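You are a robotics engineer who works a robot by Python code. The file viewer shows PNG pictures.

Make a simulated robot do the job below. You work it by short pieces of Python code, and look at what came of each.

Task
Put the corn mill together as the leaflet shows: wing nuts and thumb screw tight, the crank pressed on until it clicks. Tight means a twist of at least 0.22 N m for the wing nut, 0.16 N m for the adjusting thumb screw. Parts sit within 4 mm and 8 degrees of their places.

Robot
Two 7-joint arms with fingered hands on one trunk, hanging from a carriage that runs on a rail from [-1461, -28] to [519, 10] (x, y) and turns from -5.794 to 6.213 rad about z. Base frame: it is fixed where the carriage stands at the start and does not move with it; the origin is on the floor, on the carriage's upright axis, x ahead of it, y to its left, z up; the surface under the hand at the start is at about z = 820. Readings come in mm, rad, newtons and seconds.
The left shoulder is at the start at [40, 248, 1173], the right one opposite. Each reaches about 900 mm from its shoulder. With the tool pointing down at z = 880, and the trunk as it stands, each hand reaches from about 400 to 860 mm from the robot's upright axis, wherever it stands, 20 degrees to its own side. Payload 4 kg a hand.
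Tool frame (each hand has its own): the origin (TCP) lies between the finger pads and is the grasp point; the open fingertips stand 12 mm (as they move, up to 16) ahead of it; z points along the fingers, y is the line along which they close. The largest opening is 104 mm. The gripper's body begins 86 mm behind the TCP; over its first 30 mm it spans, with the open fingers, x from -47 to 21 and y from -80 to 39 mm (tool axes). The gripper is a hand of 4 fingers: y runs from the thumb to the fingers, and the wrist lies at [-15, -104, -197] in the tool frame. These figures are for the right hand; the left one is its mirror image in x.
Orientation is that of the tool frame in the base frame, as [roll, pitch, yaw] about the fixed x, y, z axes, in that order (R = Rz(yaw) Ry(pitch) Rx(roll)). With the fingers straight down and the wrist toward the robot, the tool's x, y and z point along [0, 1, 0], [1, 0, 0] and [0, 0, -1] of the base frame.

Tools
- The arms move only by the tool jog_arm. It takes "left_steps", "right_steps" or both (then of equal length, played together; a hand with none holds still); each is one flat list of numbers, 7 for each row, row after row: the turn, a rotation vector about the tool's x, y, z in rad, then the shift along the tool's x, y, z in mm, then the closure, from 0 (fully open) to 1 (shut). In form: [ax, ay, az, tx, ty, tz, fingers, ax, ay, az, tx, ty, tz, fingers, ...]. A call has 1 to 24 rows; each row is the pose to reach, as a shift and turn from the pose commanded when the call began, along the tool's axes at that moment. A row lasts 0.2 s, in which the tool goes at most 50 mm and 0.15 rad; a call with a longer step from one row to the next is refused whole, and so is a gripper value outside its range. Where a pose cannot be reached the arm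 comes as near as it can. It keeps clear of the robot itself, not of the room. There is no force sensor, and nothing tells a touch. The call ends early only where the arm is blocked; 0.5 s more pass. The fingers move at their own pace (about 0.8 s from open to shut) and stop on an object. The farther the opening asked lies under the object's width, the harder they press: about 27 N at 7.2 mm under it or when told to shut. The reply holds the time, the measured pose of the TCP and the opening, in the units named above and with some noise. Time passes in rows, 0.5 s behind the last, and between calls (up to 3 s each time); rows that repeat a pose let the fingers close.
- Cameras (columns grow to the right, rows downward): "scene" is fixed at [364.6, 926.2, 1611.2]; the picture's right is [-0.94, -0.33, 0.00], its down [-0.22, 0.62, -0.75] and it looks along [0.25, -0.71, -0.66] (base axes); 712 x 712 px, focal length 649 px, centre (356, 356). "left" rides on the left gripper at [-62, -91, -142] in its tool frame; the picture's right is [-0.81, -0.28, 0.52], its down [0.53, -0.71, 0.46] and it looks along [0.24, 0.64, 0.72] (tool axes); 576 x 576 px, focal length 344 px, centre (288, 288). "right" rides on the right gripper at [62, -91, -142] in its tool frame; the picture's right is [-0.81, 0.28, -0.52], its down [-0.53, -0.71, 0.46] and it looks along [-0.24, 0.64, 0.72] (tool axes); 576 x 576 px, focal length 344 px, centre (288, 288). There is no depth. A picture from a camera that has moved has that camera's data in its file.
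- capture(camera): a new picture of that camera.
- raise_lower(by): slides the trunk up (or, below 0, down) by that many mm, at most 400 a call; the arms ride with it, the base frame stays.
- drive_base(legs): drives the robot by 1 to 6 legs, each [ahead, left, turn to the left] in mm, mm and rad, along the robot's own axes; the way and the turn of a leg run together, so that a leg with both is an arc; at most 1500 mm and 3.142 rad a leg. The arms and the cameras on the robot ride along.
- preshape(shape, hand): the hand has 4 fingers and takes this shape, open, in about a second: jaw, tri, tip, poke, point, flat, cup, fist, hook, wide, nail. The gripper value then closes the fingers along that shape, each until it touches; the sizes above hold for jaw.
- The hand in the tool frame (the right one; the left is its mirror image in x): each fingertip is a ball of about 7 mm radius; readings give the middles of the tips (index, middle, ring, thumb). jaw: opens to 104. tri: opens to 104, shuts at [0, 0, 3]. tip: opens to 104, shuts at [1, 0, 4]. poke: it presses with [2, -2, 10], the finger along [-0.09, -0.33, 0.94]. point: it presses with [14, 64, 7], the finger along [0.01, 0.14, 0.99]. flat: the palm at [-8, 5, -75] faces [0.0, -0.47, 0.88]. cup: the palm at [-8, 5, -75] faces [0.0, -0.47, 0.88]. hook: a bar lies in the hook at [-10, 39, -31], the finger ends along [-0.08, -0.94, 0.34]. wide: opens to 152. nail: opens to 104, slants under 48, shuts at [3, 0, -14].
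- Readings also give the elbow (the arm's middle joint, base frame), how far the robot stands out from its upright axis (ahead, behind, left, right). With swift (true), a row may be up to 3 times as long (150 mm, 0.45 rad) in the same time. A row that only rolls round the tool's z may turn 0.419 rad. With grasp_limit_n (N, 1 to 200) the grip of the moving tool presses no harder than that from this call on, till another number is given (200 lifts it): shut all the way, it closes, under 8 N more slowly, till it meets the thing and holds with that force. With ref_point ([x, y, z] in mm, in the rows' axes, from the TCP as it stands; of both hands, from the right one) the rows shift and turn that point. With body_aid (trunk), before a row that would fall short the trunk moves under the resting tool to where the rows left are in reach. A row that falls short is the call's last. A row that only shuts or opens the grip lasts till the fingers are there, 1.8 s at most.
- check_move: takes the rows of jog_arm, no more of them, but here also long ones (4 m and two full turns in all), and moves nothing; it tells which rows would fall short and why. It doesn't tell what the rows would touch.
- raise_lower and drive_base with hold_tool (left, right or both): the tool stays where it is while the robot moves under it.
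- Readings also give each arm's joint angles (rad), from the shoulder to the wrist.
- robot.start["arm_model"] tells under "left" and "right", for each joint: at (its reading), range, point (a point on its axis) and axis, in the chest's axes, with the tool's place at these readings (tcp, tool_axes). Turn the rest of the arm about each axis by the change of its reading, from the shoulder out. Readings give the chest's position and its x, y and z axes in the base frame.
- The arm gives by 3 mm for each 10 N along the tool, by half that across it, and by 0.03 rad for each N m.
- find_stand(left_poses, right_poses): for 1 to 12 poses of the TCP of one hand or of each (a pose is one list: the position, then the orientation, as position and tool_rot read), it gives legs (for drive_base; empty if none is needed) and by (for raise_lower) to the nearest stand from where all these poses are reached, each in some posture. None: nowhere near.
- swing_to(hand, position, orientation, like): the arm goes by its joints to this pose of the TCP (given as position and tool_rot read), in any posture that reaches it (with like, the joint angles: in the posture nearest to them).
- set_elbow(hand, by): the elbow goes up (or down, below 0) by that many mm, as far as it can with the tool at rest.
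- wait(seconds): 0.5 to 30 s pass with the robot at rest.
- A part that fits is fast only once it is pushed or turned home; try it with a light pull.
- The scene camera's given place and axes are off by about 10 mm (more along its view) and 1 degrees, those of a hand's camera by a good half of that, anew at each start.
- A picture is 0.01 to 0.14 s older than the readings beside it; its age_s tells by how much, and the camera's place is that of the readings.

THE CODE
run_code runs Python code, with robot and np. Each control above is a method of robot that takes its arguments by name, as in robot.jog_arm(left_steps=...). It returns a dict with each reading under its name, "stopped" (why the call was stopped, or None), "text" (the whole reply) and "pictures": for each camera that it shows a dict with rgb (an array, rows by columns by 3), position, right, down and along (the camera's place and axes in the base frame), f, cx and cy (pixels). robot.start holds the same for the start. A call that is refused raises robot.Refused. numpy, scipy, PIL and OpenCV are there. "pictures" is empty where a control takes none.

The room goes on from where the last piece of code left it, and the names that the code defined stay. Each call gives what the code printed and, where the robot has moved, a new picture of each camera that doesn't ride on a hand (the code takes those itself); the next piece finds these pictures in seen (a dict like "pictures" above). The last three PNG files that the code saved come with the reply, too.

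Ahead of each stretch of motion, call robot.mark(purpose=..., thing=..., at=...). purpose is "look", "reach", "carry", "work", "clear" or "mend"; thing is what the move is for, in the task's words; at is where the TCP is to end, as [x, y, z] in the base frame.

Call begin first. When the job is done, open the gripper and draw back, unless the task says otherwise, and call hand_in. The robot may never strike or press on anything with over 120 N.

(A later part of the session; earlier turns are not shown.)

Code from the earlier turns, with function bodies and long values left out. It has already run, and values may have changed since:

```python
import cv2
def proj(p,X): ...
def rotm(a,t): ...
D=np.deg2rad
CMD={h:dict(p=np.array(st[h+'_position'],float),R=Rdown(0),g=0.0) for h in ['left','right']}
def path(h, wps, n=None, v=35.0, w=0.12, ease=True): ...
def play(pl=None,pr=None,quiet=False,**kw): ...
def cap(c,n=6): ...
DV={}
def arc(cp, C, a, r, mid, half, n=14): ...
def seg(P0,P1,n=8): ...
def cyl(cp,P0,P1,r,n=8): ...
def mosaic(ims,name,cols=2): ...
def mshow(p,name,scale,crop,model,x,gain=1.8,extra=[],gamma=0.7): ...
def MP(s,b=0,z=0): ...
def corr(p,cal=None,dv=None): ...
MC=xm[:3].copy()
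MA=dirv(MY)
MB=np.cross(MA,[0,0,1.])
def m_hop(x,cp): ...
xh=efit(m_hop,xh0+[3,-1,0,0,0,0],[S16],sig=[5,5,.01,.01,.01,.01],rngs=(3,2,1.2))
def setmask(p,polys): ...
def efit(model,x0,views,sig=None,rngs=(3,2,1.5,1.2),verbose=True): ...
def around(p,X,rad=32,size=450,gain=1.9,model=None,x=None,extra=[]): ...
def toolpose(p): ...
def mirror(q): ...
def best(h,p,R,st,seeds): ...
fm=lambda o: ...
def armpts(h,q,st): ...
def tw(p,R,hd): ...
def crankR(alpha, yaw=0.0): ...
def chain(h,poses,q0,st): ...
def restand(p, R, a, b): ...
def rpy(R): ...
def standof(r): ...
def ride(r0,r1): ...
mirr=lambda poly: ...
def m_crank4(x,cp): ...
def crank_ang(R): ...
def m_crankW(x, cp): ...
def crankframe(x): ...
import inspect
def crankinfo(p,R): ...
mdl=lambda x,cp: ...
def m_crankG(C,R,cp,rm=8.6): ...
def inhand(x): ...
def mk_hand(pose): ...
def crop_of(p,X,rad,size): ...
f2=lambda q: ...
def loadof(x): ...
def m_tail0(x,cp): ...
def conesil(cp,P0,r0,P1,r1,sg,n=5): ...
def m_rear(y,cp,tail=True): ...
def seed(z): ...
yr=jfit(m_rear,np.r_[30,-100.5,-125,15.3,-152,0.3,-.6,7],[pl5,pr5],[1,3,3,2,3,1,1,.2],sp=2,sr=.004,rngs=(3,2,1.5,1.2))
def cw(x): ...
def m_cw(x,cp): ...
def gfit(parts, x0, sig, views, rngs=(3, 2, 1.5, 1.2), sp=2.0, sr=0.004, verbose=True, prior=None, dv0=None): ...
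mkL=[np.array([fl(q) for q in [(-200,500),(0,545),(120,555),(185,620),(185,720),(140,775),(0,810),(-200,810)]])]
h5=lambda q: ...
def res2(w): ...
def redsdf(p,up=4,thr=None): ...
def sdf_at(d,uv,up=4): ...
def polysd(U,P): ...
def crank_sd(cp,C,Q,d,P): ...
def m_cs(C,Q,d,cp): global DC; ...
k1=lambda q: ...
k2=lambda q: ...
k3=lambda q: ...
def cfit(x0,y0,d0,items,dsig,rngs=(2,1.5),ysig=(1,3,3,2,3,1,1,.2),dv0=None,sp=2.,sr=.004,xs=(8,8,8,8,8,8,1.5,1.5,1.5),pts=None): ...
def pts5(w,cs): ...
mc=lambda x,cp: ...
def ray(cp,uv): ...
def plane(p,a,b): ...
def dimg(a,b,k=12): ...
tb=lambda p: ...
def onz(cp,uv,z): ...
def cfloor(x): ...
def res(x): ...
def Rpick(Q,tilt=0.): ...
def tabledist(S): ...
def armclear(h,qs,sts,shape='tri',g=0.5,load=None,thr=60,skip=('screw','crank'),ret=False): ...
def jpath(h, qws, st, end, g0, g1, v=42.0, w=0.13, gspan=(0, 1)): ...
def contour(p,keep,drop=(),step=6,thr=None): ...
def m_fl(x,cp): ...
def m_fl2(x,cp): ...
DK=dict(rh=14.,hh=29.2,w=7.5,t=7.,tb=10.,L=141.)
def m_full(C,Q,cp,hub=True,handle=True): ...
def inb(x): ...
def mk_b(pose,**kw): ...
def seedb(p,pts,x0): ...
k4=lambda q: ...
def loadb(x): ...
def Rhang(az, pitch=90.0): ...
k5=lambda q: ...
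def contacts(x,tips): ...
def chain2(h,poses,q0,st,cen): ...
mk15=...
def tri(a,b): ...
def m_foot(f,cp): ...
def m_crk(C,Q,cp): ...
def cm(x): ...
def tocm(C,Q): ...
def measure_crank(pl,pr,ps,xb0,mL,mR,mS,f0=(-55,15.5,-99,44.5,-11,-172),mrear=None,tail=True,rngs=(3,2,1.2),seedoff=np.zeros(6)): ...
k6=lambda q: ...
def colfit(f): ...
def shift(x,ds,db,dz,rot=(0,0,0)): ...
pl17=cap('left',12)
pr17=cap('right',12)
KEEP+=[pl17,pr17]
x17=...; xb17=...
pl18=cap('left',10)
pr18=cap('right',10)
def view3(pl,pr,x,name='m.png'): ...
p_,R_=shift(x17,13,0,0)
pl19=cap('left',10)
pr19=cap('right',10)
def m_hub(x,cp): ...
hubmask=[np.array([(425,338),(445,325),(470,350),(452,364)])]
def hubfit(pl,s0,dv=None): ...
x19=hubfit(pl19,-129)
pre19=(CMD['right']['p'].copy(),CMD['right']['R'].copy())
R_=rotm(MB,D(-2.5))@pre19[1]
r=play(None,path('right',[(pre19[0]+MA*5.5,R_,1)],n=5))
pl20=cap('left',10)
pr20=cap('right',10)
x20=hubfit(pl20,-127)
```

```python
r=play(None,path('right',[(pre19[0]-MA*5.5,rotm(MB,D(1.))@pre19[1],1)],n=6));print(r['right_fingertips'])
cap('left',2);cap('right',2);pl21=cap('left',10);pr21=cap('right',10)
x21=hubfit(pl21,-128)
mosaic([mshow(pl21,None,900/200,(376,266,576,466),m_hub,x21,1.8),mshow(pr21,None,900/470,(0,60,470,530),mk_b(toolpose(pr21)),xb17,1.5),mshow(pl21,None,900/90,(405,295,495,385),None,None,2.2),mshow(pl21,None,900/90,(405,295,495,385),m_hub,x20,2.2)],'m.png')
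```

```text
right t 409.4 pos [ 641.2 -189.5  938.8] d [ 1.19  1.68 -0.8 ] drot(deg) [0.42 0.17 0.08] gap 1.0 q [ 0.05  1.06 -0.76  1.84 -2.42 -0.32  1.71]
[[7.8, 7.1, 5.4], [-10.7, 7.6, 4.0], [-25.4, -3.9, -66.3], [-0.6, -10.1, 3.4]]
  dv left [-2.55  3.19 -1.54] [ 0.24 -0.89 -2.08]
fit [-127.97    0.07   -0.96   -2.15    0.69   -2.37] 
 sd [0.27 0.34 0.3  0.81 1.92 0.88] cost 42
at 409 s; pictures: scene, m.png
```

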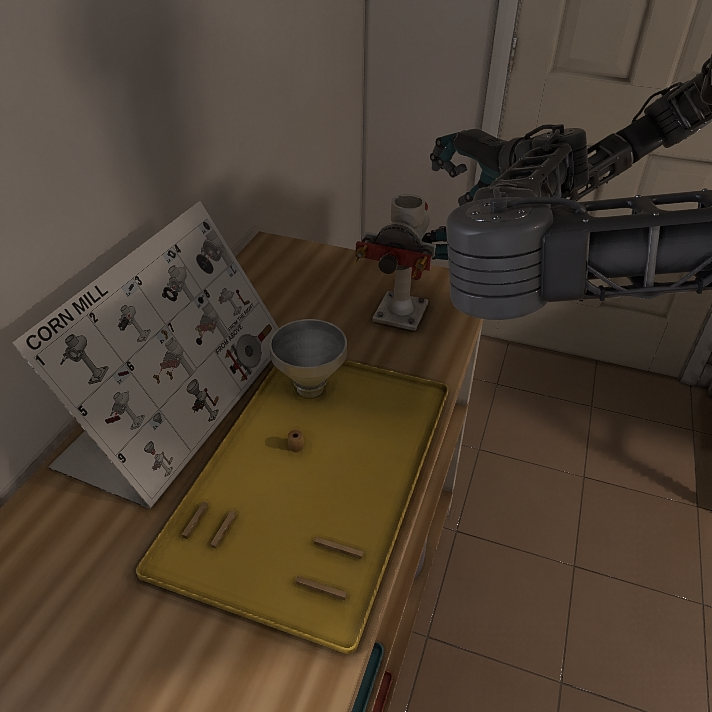

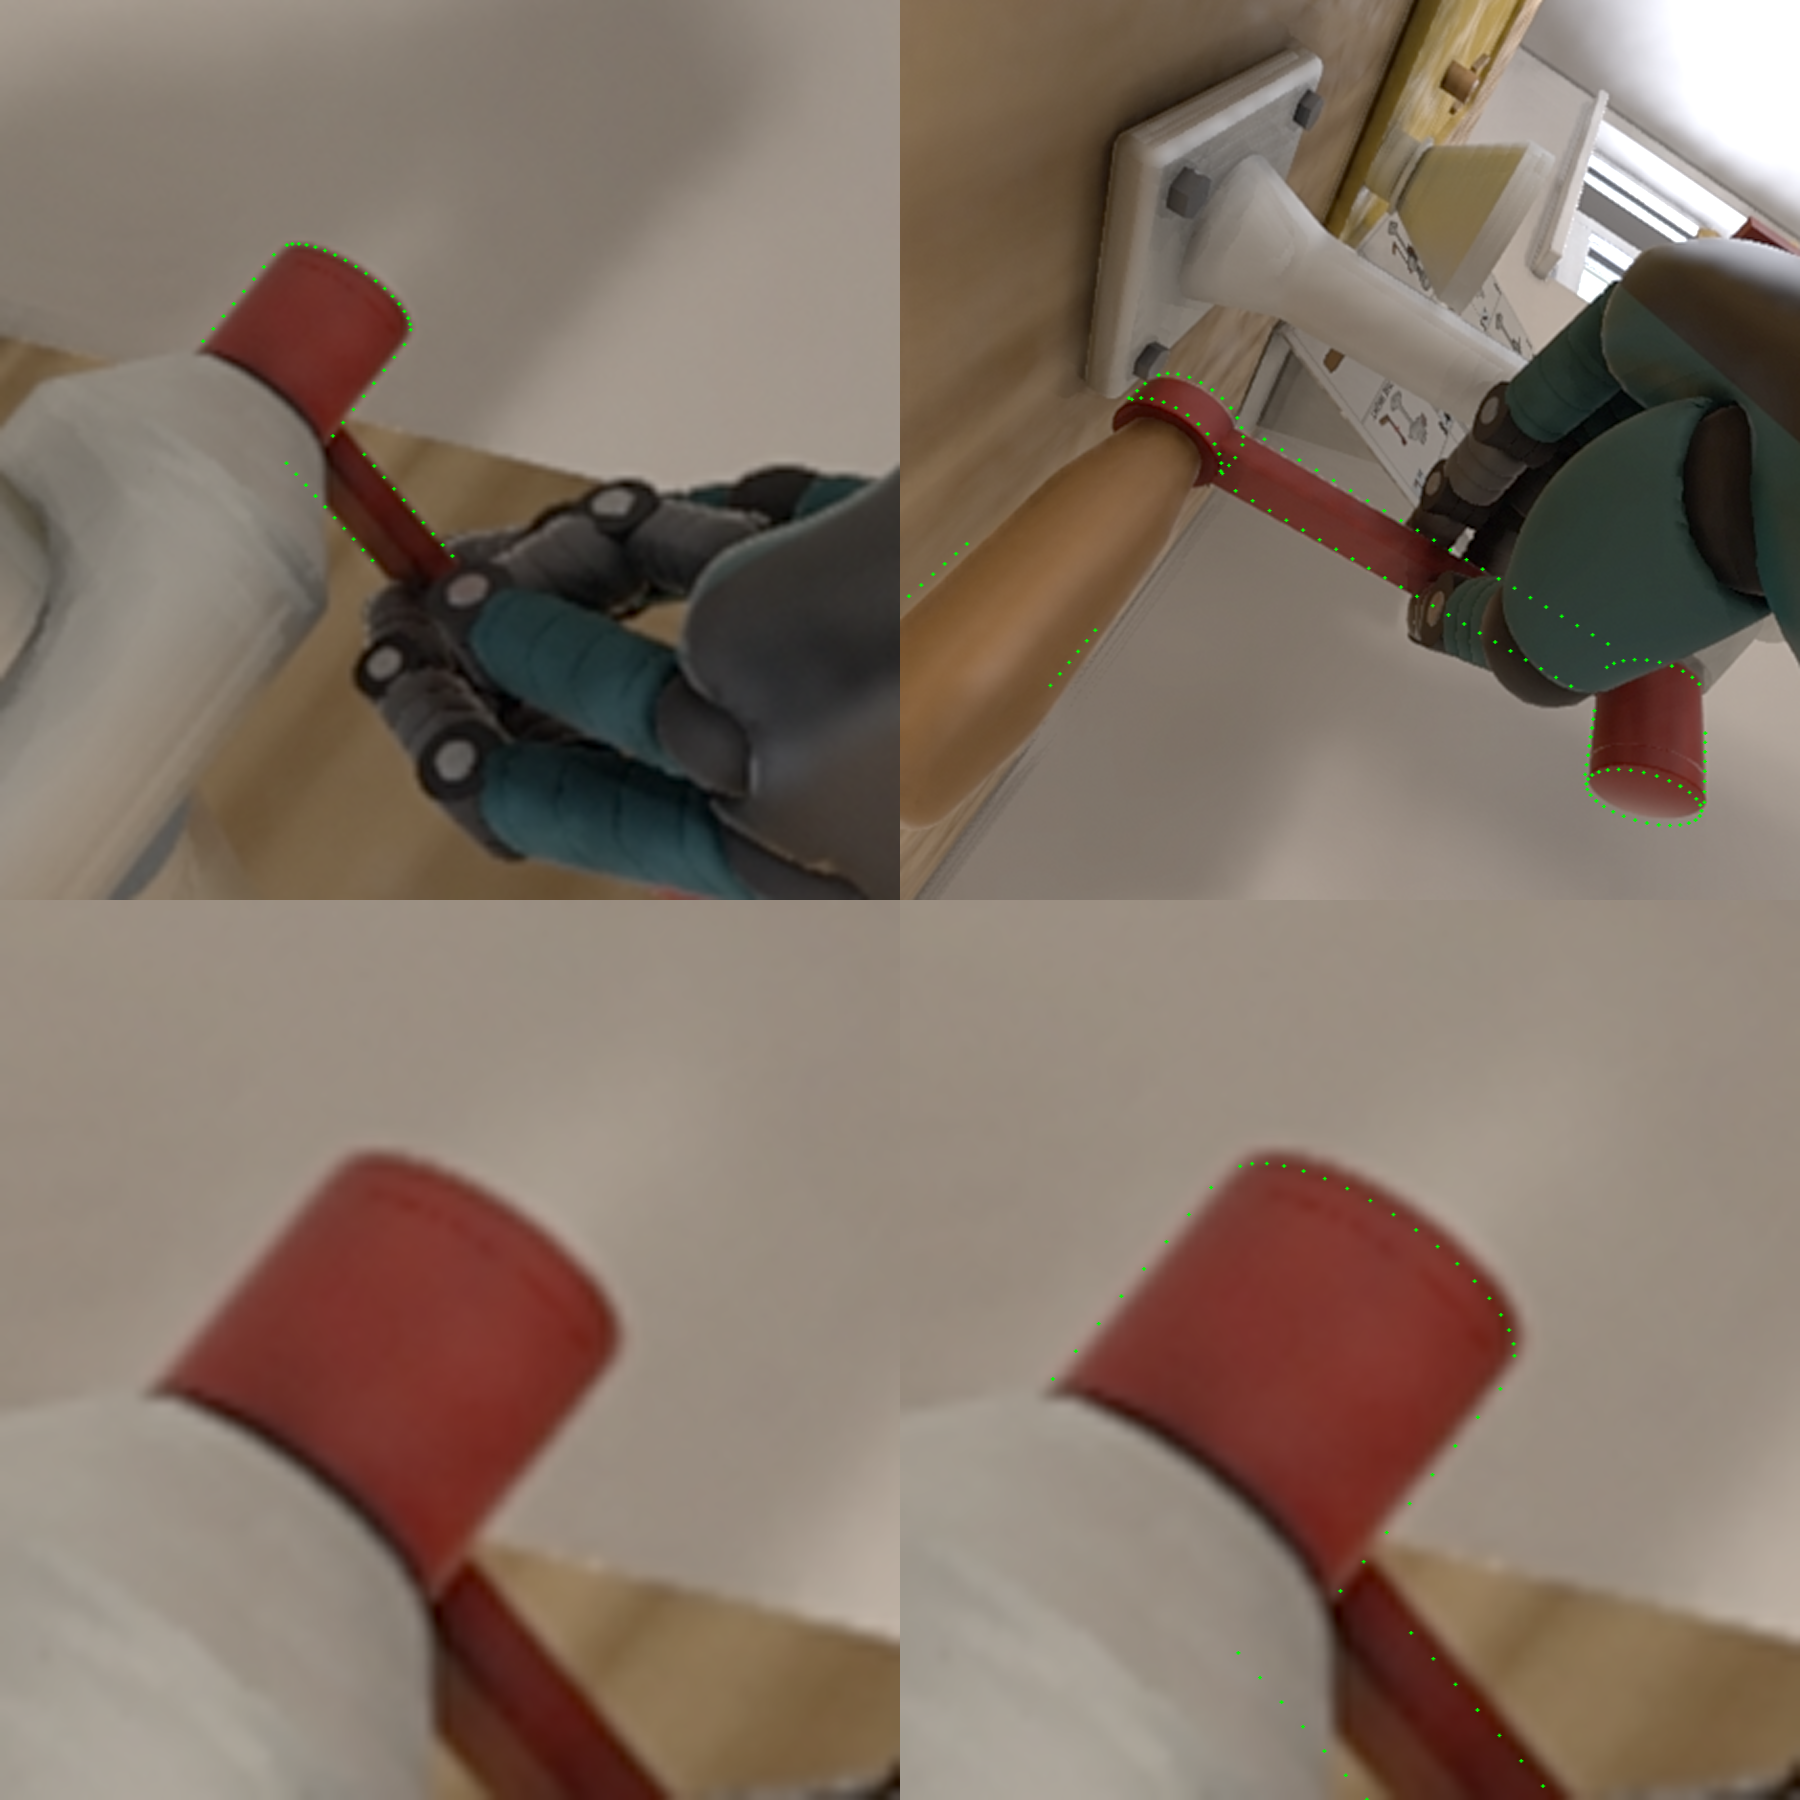

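```python
def m_plate(g,cp):
    s0,b0,s1,zt,z0=g
    if cp['cam']=='left': return [seg(MP(s0,-36,zt),MP(s0,36,zt),14),seg(MP(s0+6,b0,zt),MP(s0+18,b0,zt),5),seg(MP(s1-25,b0,zt),MP(s1-6,b0,zt),6)]
    return [seg(MP(s0,-38,z0),MP(s0,30,z0),20),seg(MP(s0+6,-b0,z0),MP(s1-8,-b0,z0),20),seg(MP(s1,-36,zt),MP(s1,-15,zt),6)]
def full(pl,pr,x0,g0=None,free=False):
    DV.pop(id(pr),None);tp=toolpose(pr);setmask(pr,mk15);xb=efit(mk_b(tp),xb17,[pr],[4,4,4,8,8,8],rngs=(8,6,4,3,2,1.2),verbose=False)
    c,Q=inb(xb);xr=tocm(tp[0]+tp[1]@c,tp[1]@Q);print('in hand',xb,'right alone',xr)
    DV[id(pr)]=DV[id(pr17)].copy()
    parts=[(lambda x,cp:m_hub(x,cp) if cp['cam']=='left' else m_full(*cm(x),cp),{id(pl):[],id(pr):mk15}),(lambda x,cp:m_rear(yr,cp,False),{id(pl):mkL+hubmask}),(lambda x,cp:m_foot(x17[6:],cp)[:2]+m_plate(x[6:],cp),{id(pl):[],id(pr):[np.array([(290,260),(370,190),(576,190),(576,576)])]})]
    x=gfit(parts,np.r_[x0[:3],xr[3:]+[-1.2,1.2,-1.5],g0],[3,1,1,4,4,4]+([2]*5 if free else [.01]*5),[pl,pr],rngs=(5,4,3,2,1.2),sp=1.3,sr=.003,dv0={'left':DV[id(pl17)].copy(),'right':DV[id(pr17)].copy()},verbose=False)
    print('  joint',x);return x
g=np.array([-99.4,43.5,-1,-173.3,-184.3])
xa=full(pl19,pr19,x19,g,True);g=xa[6:]
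xs_=[full(a,b,c_,g) for a,b,c_ in ((pl19,pr19,x19),(pl20,pr20,x20),(pl21,pr21,x21))]
mm=lambda x,cp:m_full(*cm(x),cp)+m_foot(x17[6:],cp)[:2]+m_plate(x[6:],cp)
mosaic([mshow(p,None,900/470,(0,60,470,530),mm,x,1.5) for p,x in ((pr20,xs_[1]),(pr21,xs_[2]))],'m.png')
```

```text
in hand [ 0.89 -1.57  4.5   5.36 -6.88  4.06] right alone [-129.63    2.71    0.41    0.94   -0.22    0.17]
  joint [-128.11   -0.01   -1.3     0.47    0.28    0.4  -100.     45.16   -0.09
 -175.59 -185.3 ]
in hand [ 0.89 -1.57  4.5   5.36 -6.88  4.06] right alone [-129.63    2.71    0.41    0.94   -0.22    0.17]
  joint [-128.14   -0.03   -1.3     0.47    0.29    0.37 -100.     45.16   -0.09
 -175.59 -185.3 ]
in hand [ 1.34 -0.19  5.76  7.94 -7.23  5.35] right alone [-125.17    2.97   -1.29   -0.4    -0.75   -2.3 ]
  joint [-126.39   -0.21   -0.7    -1.63    1.37   -2.63 -100.     45.16   -0.09
 -175.59 -185.3 ]
in hand [ 0.57 -0.69  4.58  5.76 -5.92  2.58] right alone [-130.63    2.86    0.2     0.72    0.64    0.2 ]
  joint [-128.61    0.17   -1.3     0.37    1.08    0.53 -100.     45.16   -0.09
 -175.59 -185.3 ]
at 409 s; pictures: m.png
```

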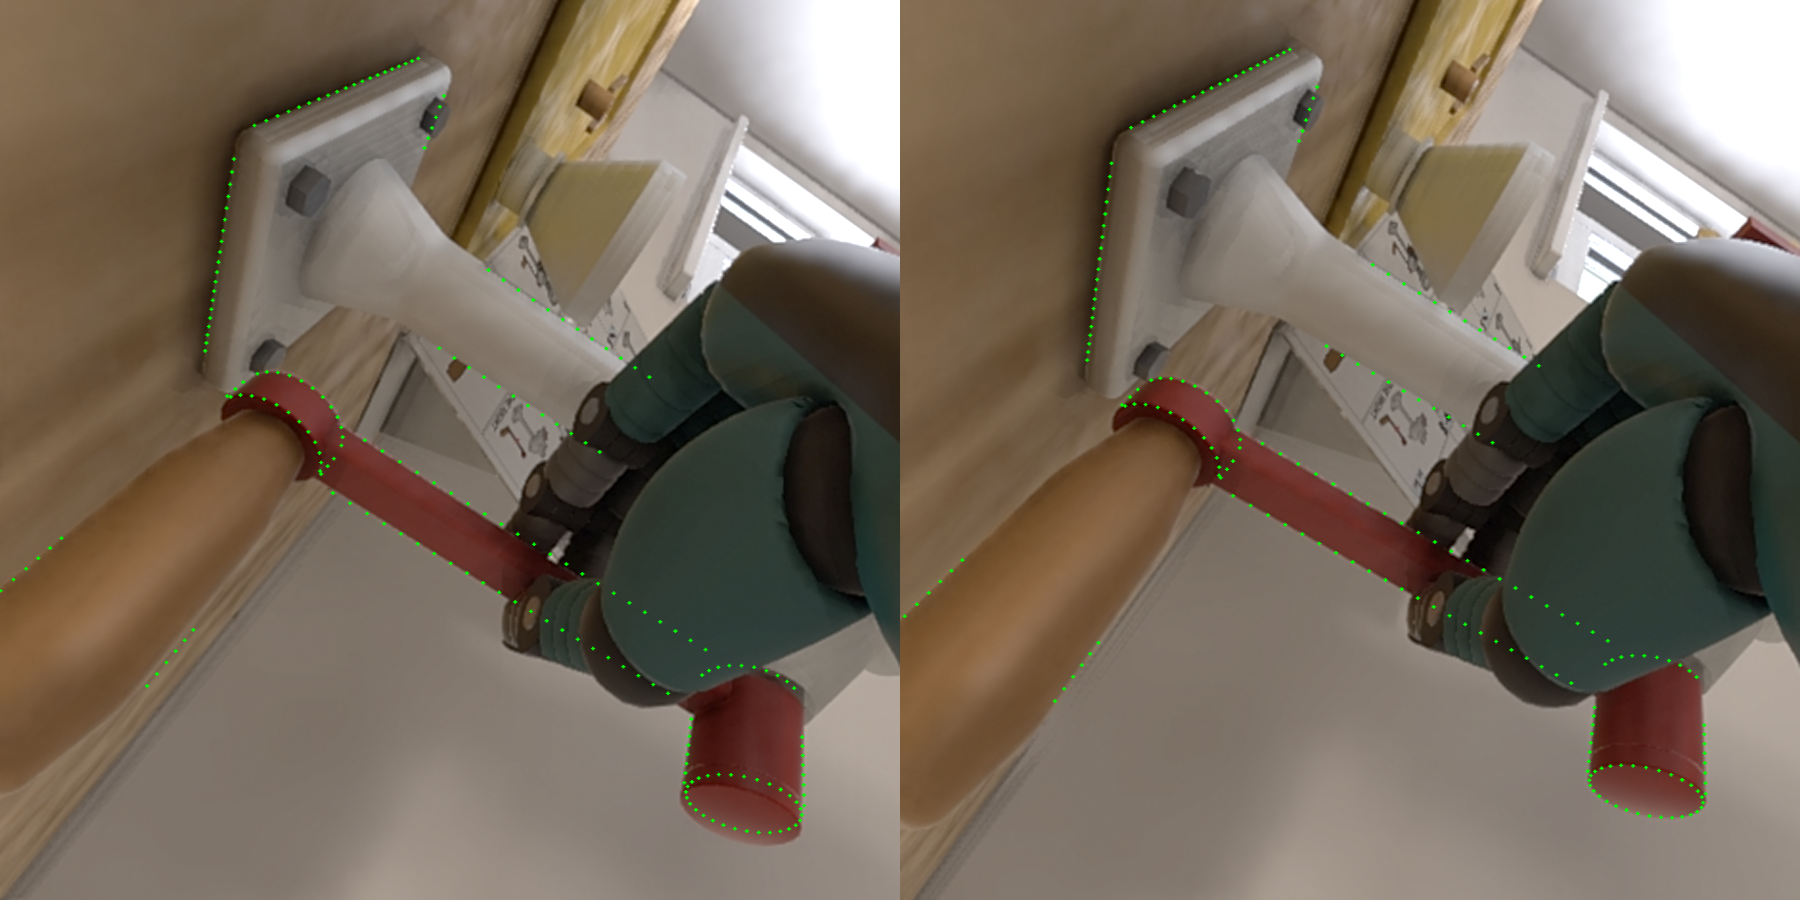

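```python
def full2(pl,pr,x0,seedb_):
    DV.pop(id(pr),None);tp=toolpose(pr);setmask(pr,mk15);xb=efit(mk_b(tp),seedb_,[pr],[4,4,4,8,8,8],rngs=(4,3,2,1.2),verbose=False)
    c,Q=inb(xb);xr=tocm(tp[0]+tp[1]@c,tp[1]@Q);print('in hand',xb,'right alone',xr)
    DV[id(pr)]=DV[id(pr21)].copy()
    parts=[(lambda x,cp:m_hub(x,cp) if cp['cam']=='left' else m_full(*cm(x),cp),{id(pl):[],id(pr):mk15}),(lambda x,cp:m_rear(yr,cp,False),{id(pl):mkL+hubmask}),(lambda x,cp:m_foot(x17[6:],cp)[:2]+m_plate(x[6:],cp),{id(pl):[],id(pr):[np.array([(290,260),(370,190),(576,190),(576,576)])]})]
    x=gfit(parts,np.r_[xr+(xs_[2][:6]-[-130.63,2.86,0.2,0.72,0.64,0.2]),g],[3,1,1,4,4,4]+[.01]*5,[pl,pr],rngs=(4,3,2,1.2),sp=1.3,sr=.003,dv0={'left':DV[id(pl17)].copy(),'right':DV[id(pr17)].copy()},verbose=False)
    print('  joint',x[:6]);return x
xs_[1]=full2(pl20,pr20,x20,np.array([1.,-2.2,4.5,5.5,-7,6.8]))
mosaic([mshow(p,None,900/470,(0,60,470,530),mm,x,1.5) for p,x in ((pr20,xs_[1]),(pr21,xs_[2]))],'m.png')
```

```text
in hand [ 0.75 -2.6   4.42  5.38 -6.53  6.33] right alone [-128.91    2.83   -0.25    0.66    0.14    0.16]
  joint [-127.45    0.43   -1.55    0.37    0.62    0.48]
at 409 s; pictures: m.png
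```

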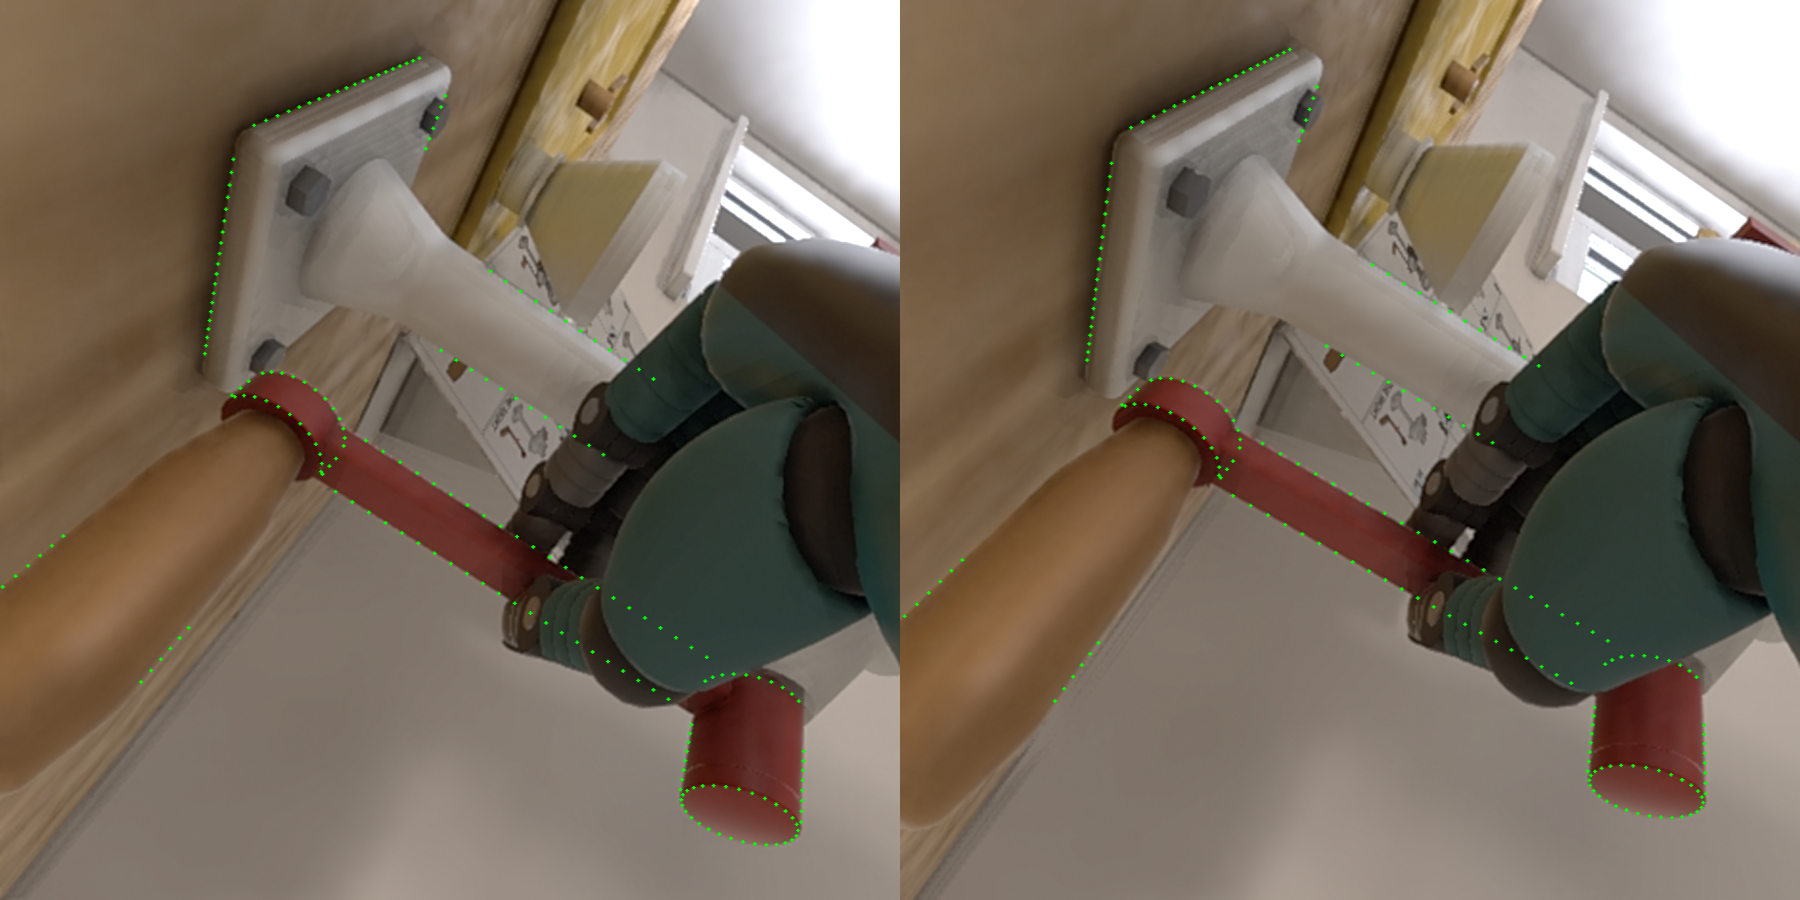

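```python
r=play(None,path('right',[(pre19[0]-MA*10.5,None,1)],n=4));print(r['right_fingertips'])
cap('left',2);cap('right',2);pl22=cap('left',10);pr22=cap('right',10)
x22=hubfit(pl22,-130)
DV.pop(id(pr22),None);setmask(pr22,mk15);xb22=efit(mk_b(toolpose(pr22)),np.array([.57,-.3,4.6,5.8,-5.9,2.6]),[pr22],[4,4,4,8,8,8],rngs=(5,4,3,2,1.2))
mosaic([mshow(pl22,None,900/200,(376,266,576,466),m_hub,x22,1.8),mshow(pr22,None,900/470,(0,60,470,530),mk_b(toolpose(pr22)),xb22,1.5),mshow(pl22,None,900/90,(405,295,495,385),None,None,2.2),mshow(pl22,None,900/90,(405,295,495,385),m_hub,x21,2.2)],'m.png')
```

```text
right t 410.6 pos [ 641.5 -191.8  940.5] d [1.4  4.38 0.9 ] drot(deg) [0.5  0.08 0.25] gap 0.9 q [ 0.05  1.07 -0.76  1.84 -2.42 -0.33  1.72]
[[9.3, 8.4, 5.1], [-8.6, 7.9, 3.6], [-25.4, -3.9, -66.3], [-1.0, -7.7, 1.9]]
  dv left [-1.59  1.92 -1.94] [-0.51 -1.51 -1.56]
fit [-128.34    0.13   -0.89   -2.26    0.77   -2.12] 
 sd [0.27 0.34 0.3  0.8  1.86 0.88] cost 46
fit [ 1.34  0.64  4.63  6.21 -5.75  2.18] 
 sd [0.05 0.07 0.11 0.15 0.11 0.07]
at 411 s; pictures: scene, m.png
```

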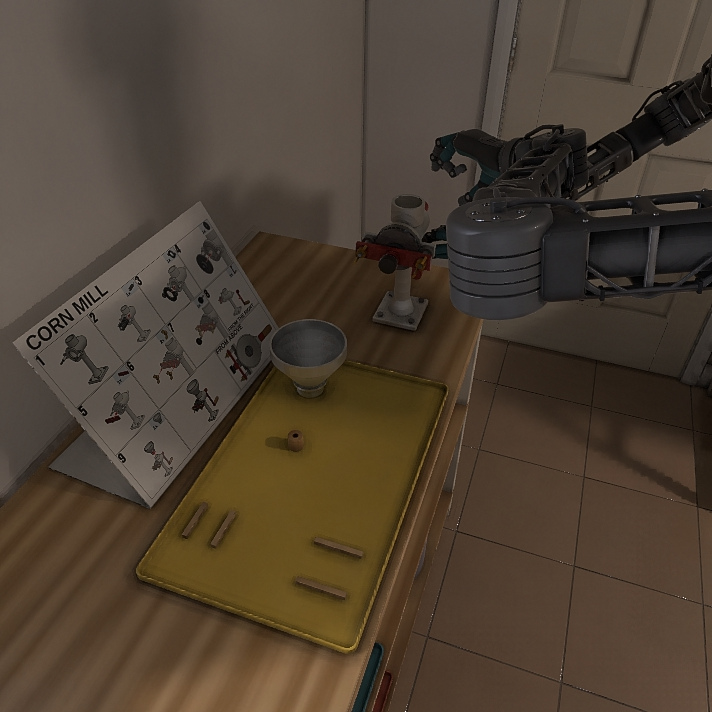

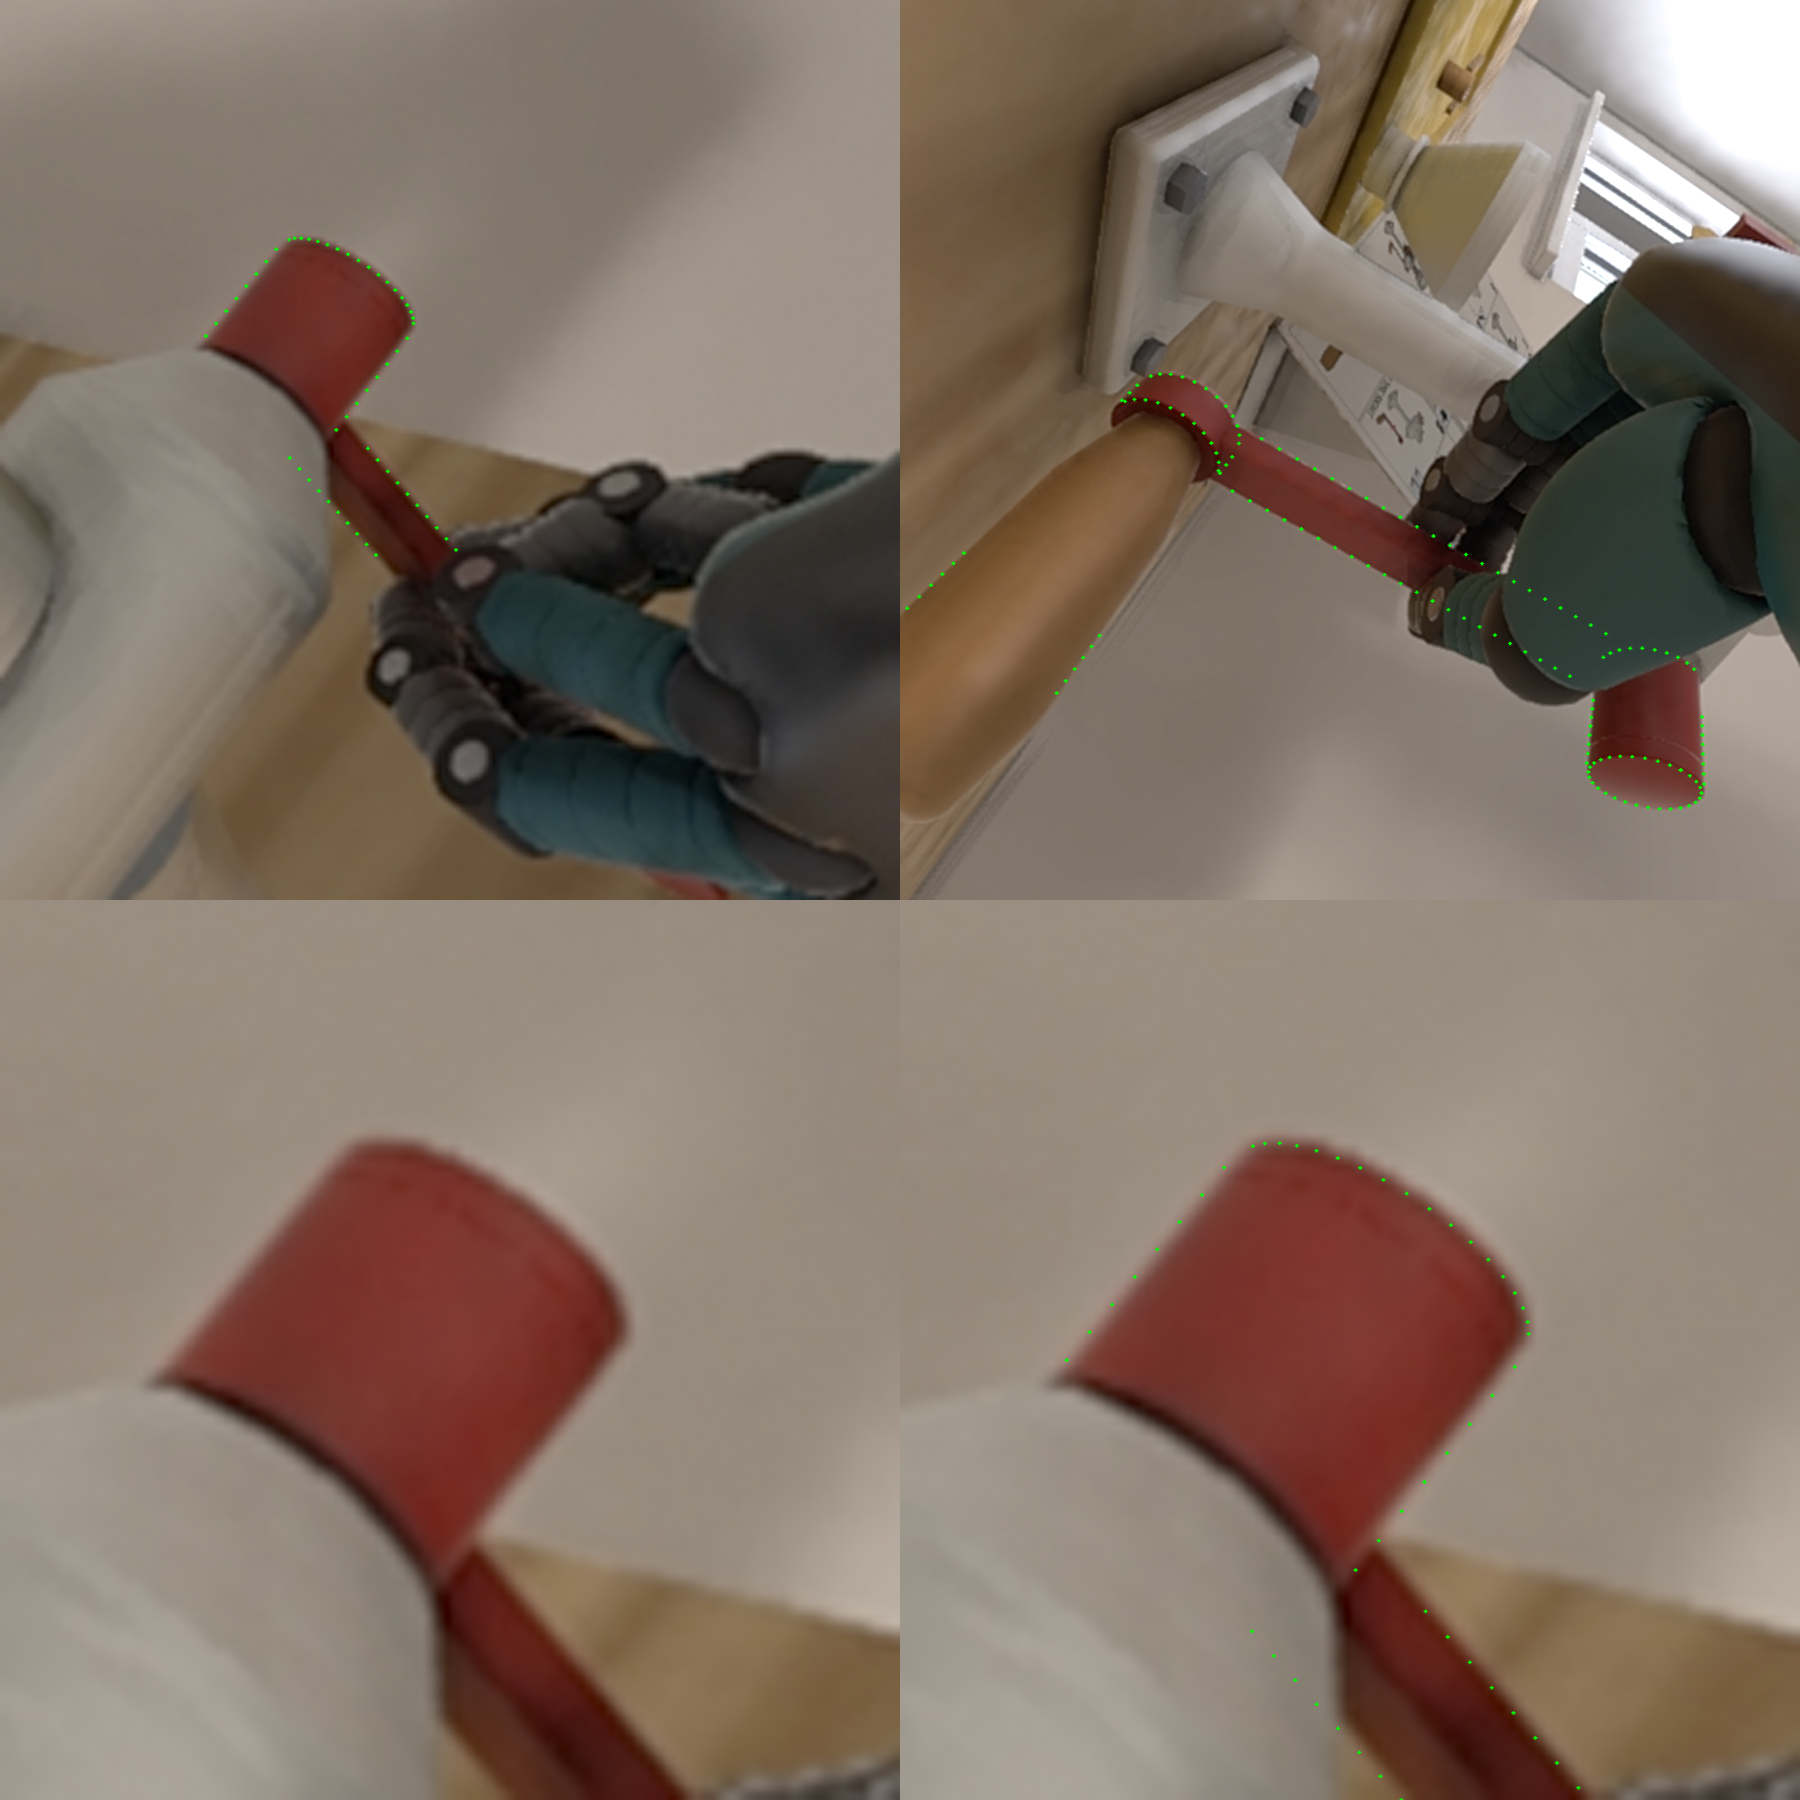

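```python
def rect(p,s0=-15,s1=45,z0=-48,z1=48,res=12,rad=None):
    cp=corr(p);e1=cp['position']-MC;e1-=MA*(e1@MA);e1/=np.linalg.norm(e1);e2=np.cross(MA,e1)
    S,Z=np.meshgrid(np.arange(s0,s1,1/res),np.arange(z0,z1,1/res));X=MC+S[...,None]*MA+Z[...,None]*e2
    uv=proj(cp,X)-.5;return cv2.remap(p['rgbf'],uv[...,0].astype(np.float32),uv[...,1].astype(np.float32),cv2.INTER_CUBIC)
ims=[(np.clip(rect(p,-25,50,-60,60,8)*2.4/255,0,1)**.7*255).astype(np.uint8) for p in (pl17,pl20,pl22)]
for a in ims:
    for k in range(0,a.shape[1],40): a[::12,k]=(0,255,0)
mosaic(ims,'m.png',cols=3)
a,b=rect(pl20,-25,50,-60,60,8).mean(2),rect(pl22,-25,50,-60,60,8).mean(2);c_=rect(pl17,-25,50,-60,60,8).mean(2)
mosaic([np.clip(128+8*(u/u.mean()-v/v.mean())*u.mean(),0,255).astype(np.uint8)[...,None].repeat(3,2) for u,v in ((a,b),(c_,b))],'m2.png')
```

```text
at 411 s; pictures: m.png, m2.png
```

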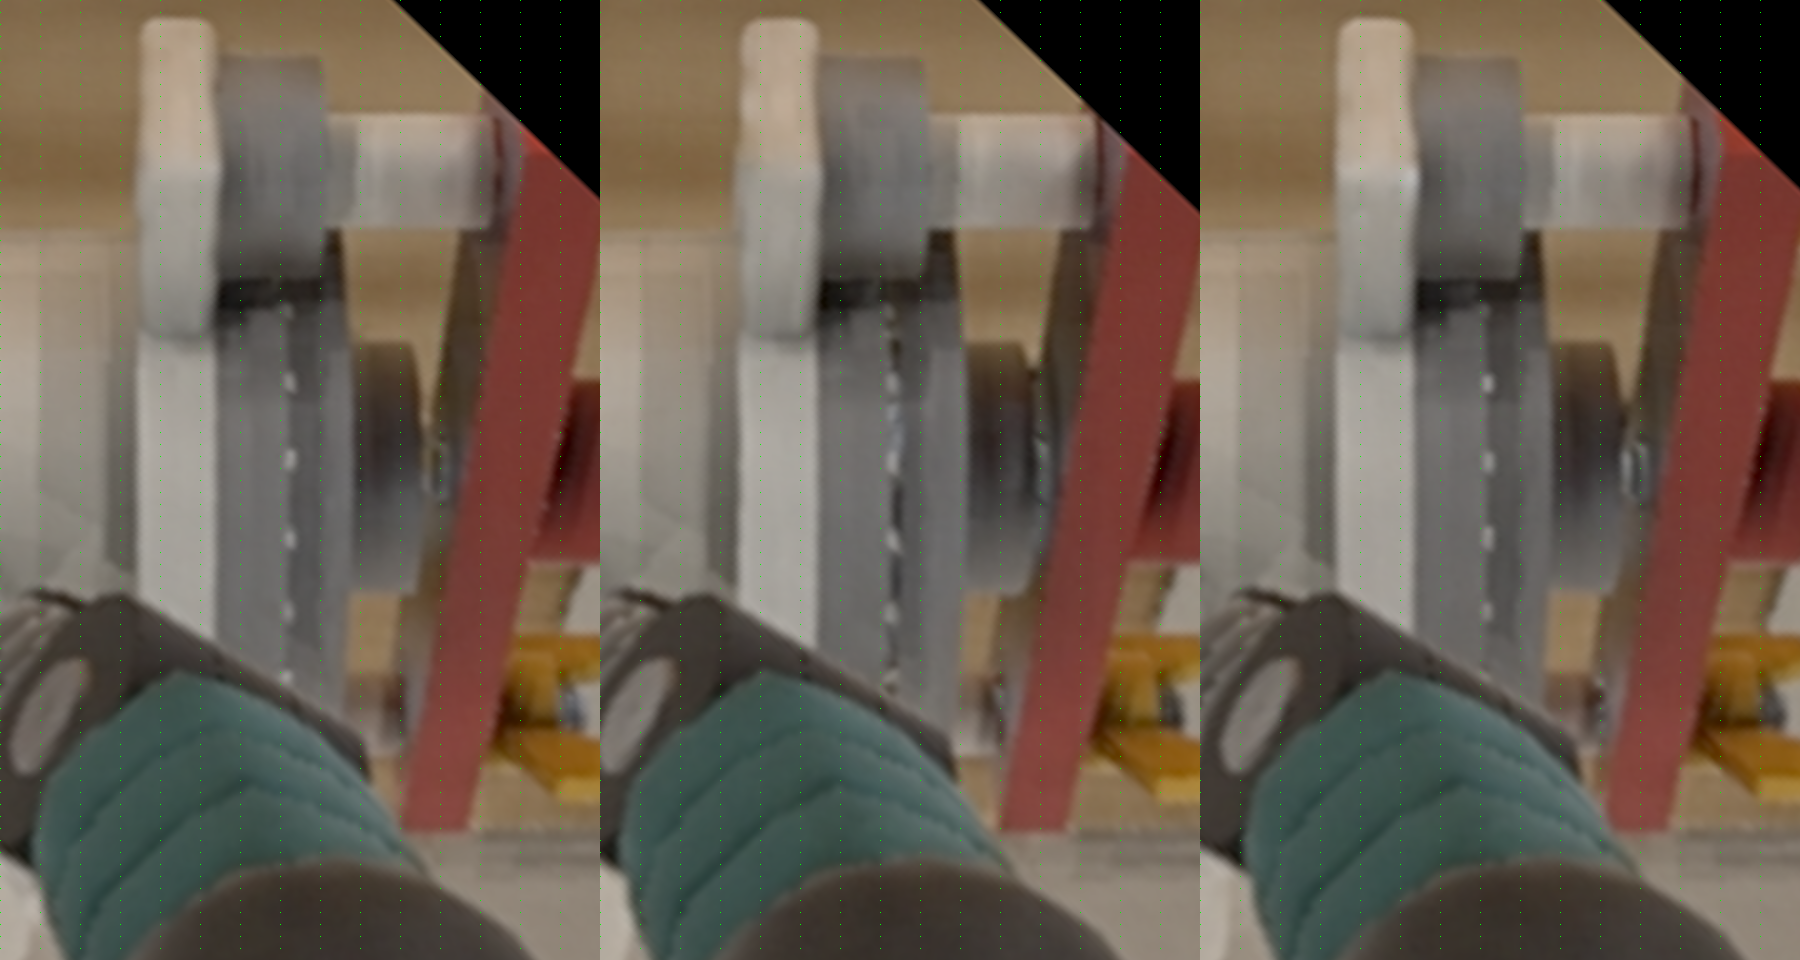

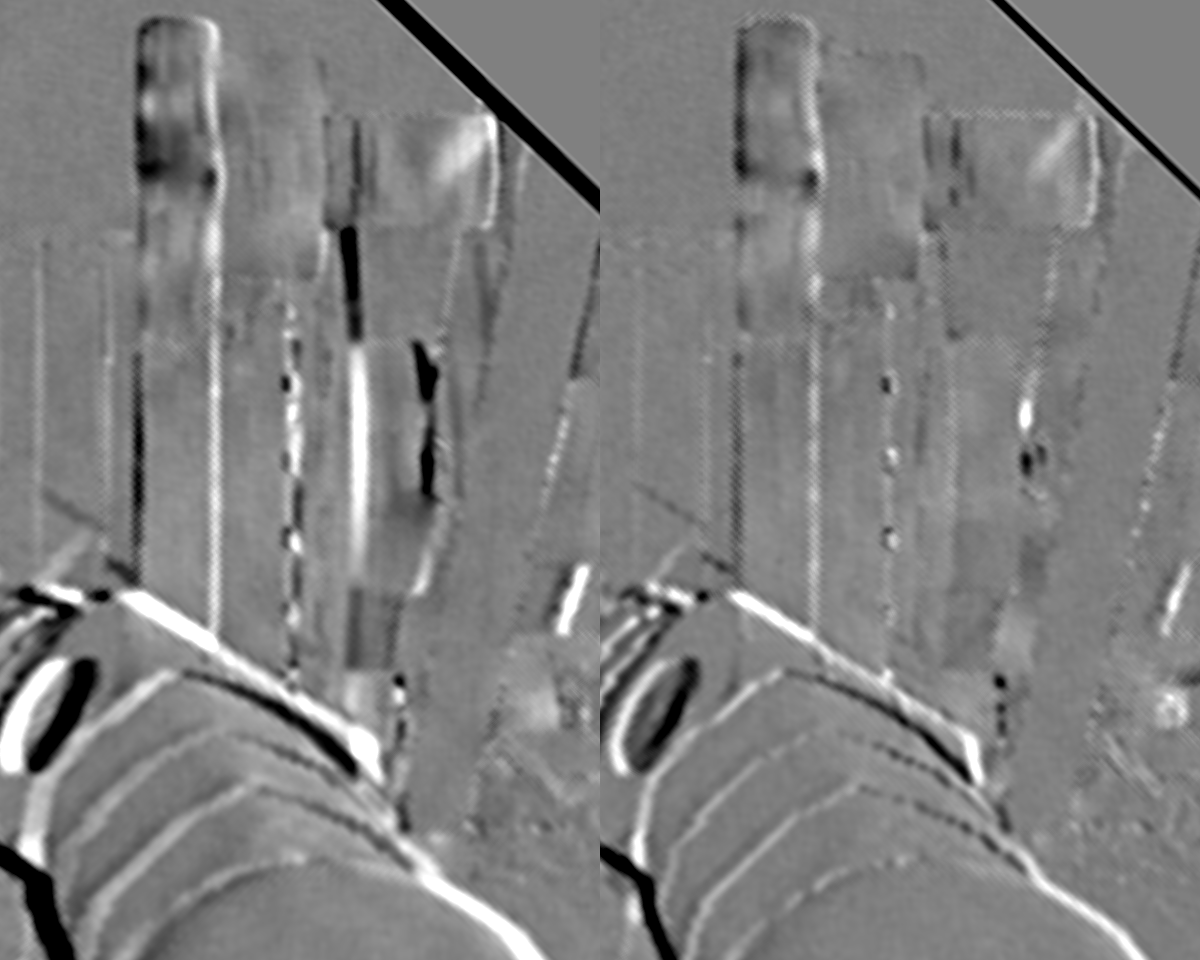

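```python
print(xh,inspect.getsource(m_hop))
ps23=cap('scene',16)
mosaic([around(ps23,np.array([723.6,169.5,880]),rad=90,size=900,gain=2.3),around(pr22,np.array([723.6,169.5,880]),rad=90,size=900,gain=1.6),mshow(ps23,None,900/90,(165,350,255,440),None,None,2.6),mshow(ps23,None,900/90,(110,415,200,505),None,None,2.6)],'m.png')
```

```text
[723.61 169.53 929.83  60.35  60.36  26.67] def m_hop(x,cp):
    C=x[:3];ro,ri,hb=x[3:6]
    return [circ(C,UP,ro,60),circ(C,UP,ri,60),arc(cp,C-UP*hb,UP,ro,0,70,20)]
at 411 s; pictures: m.png
```

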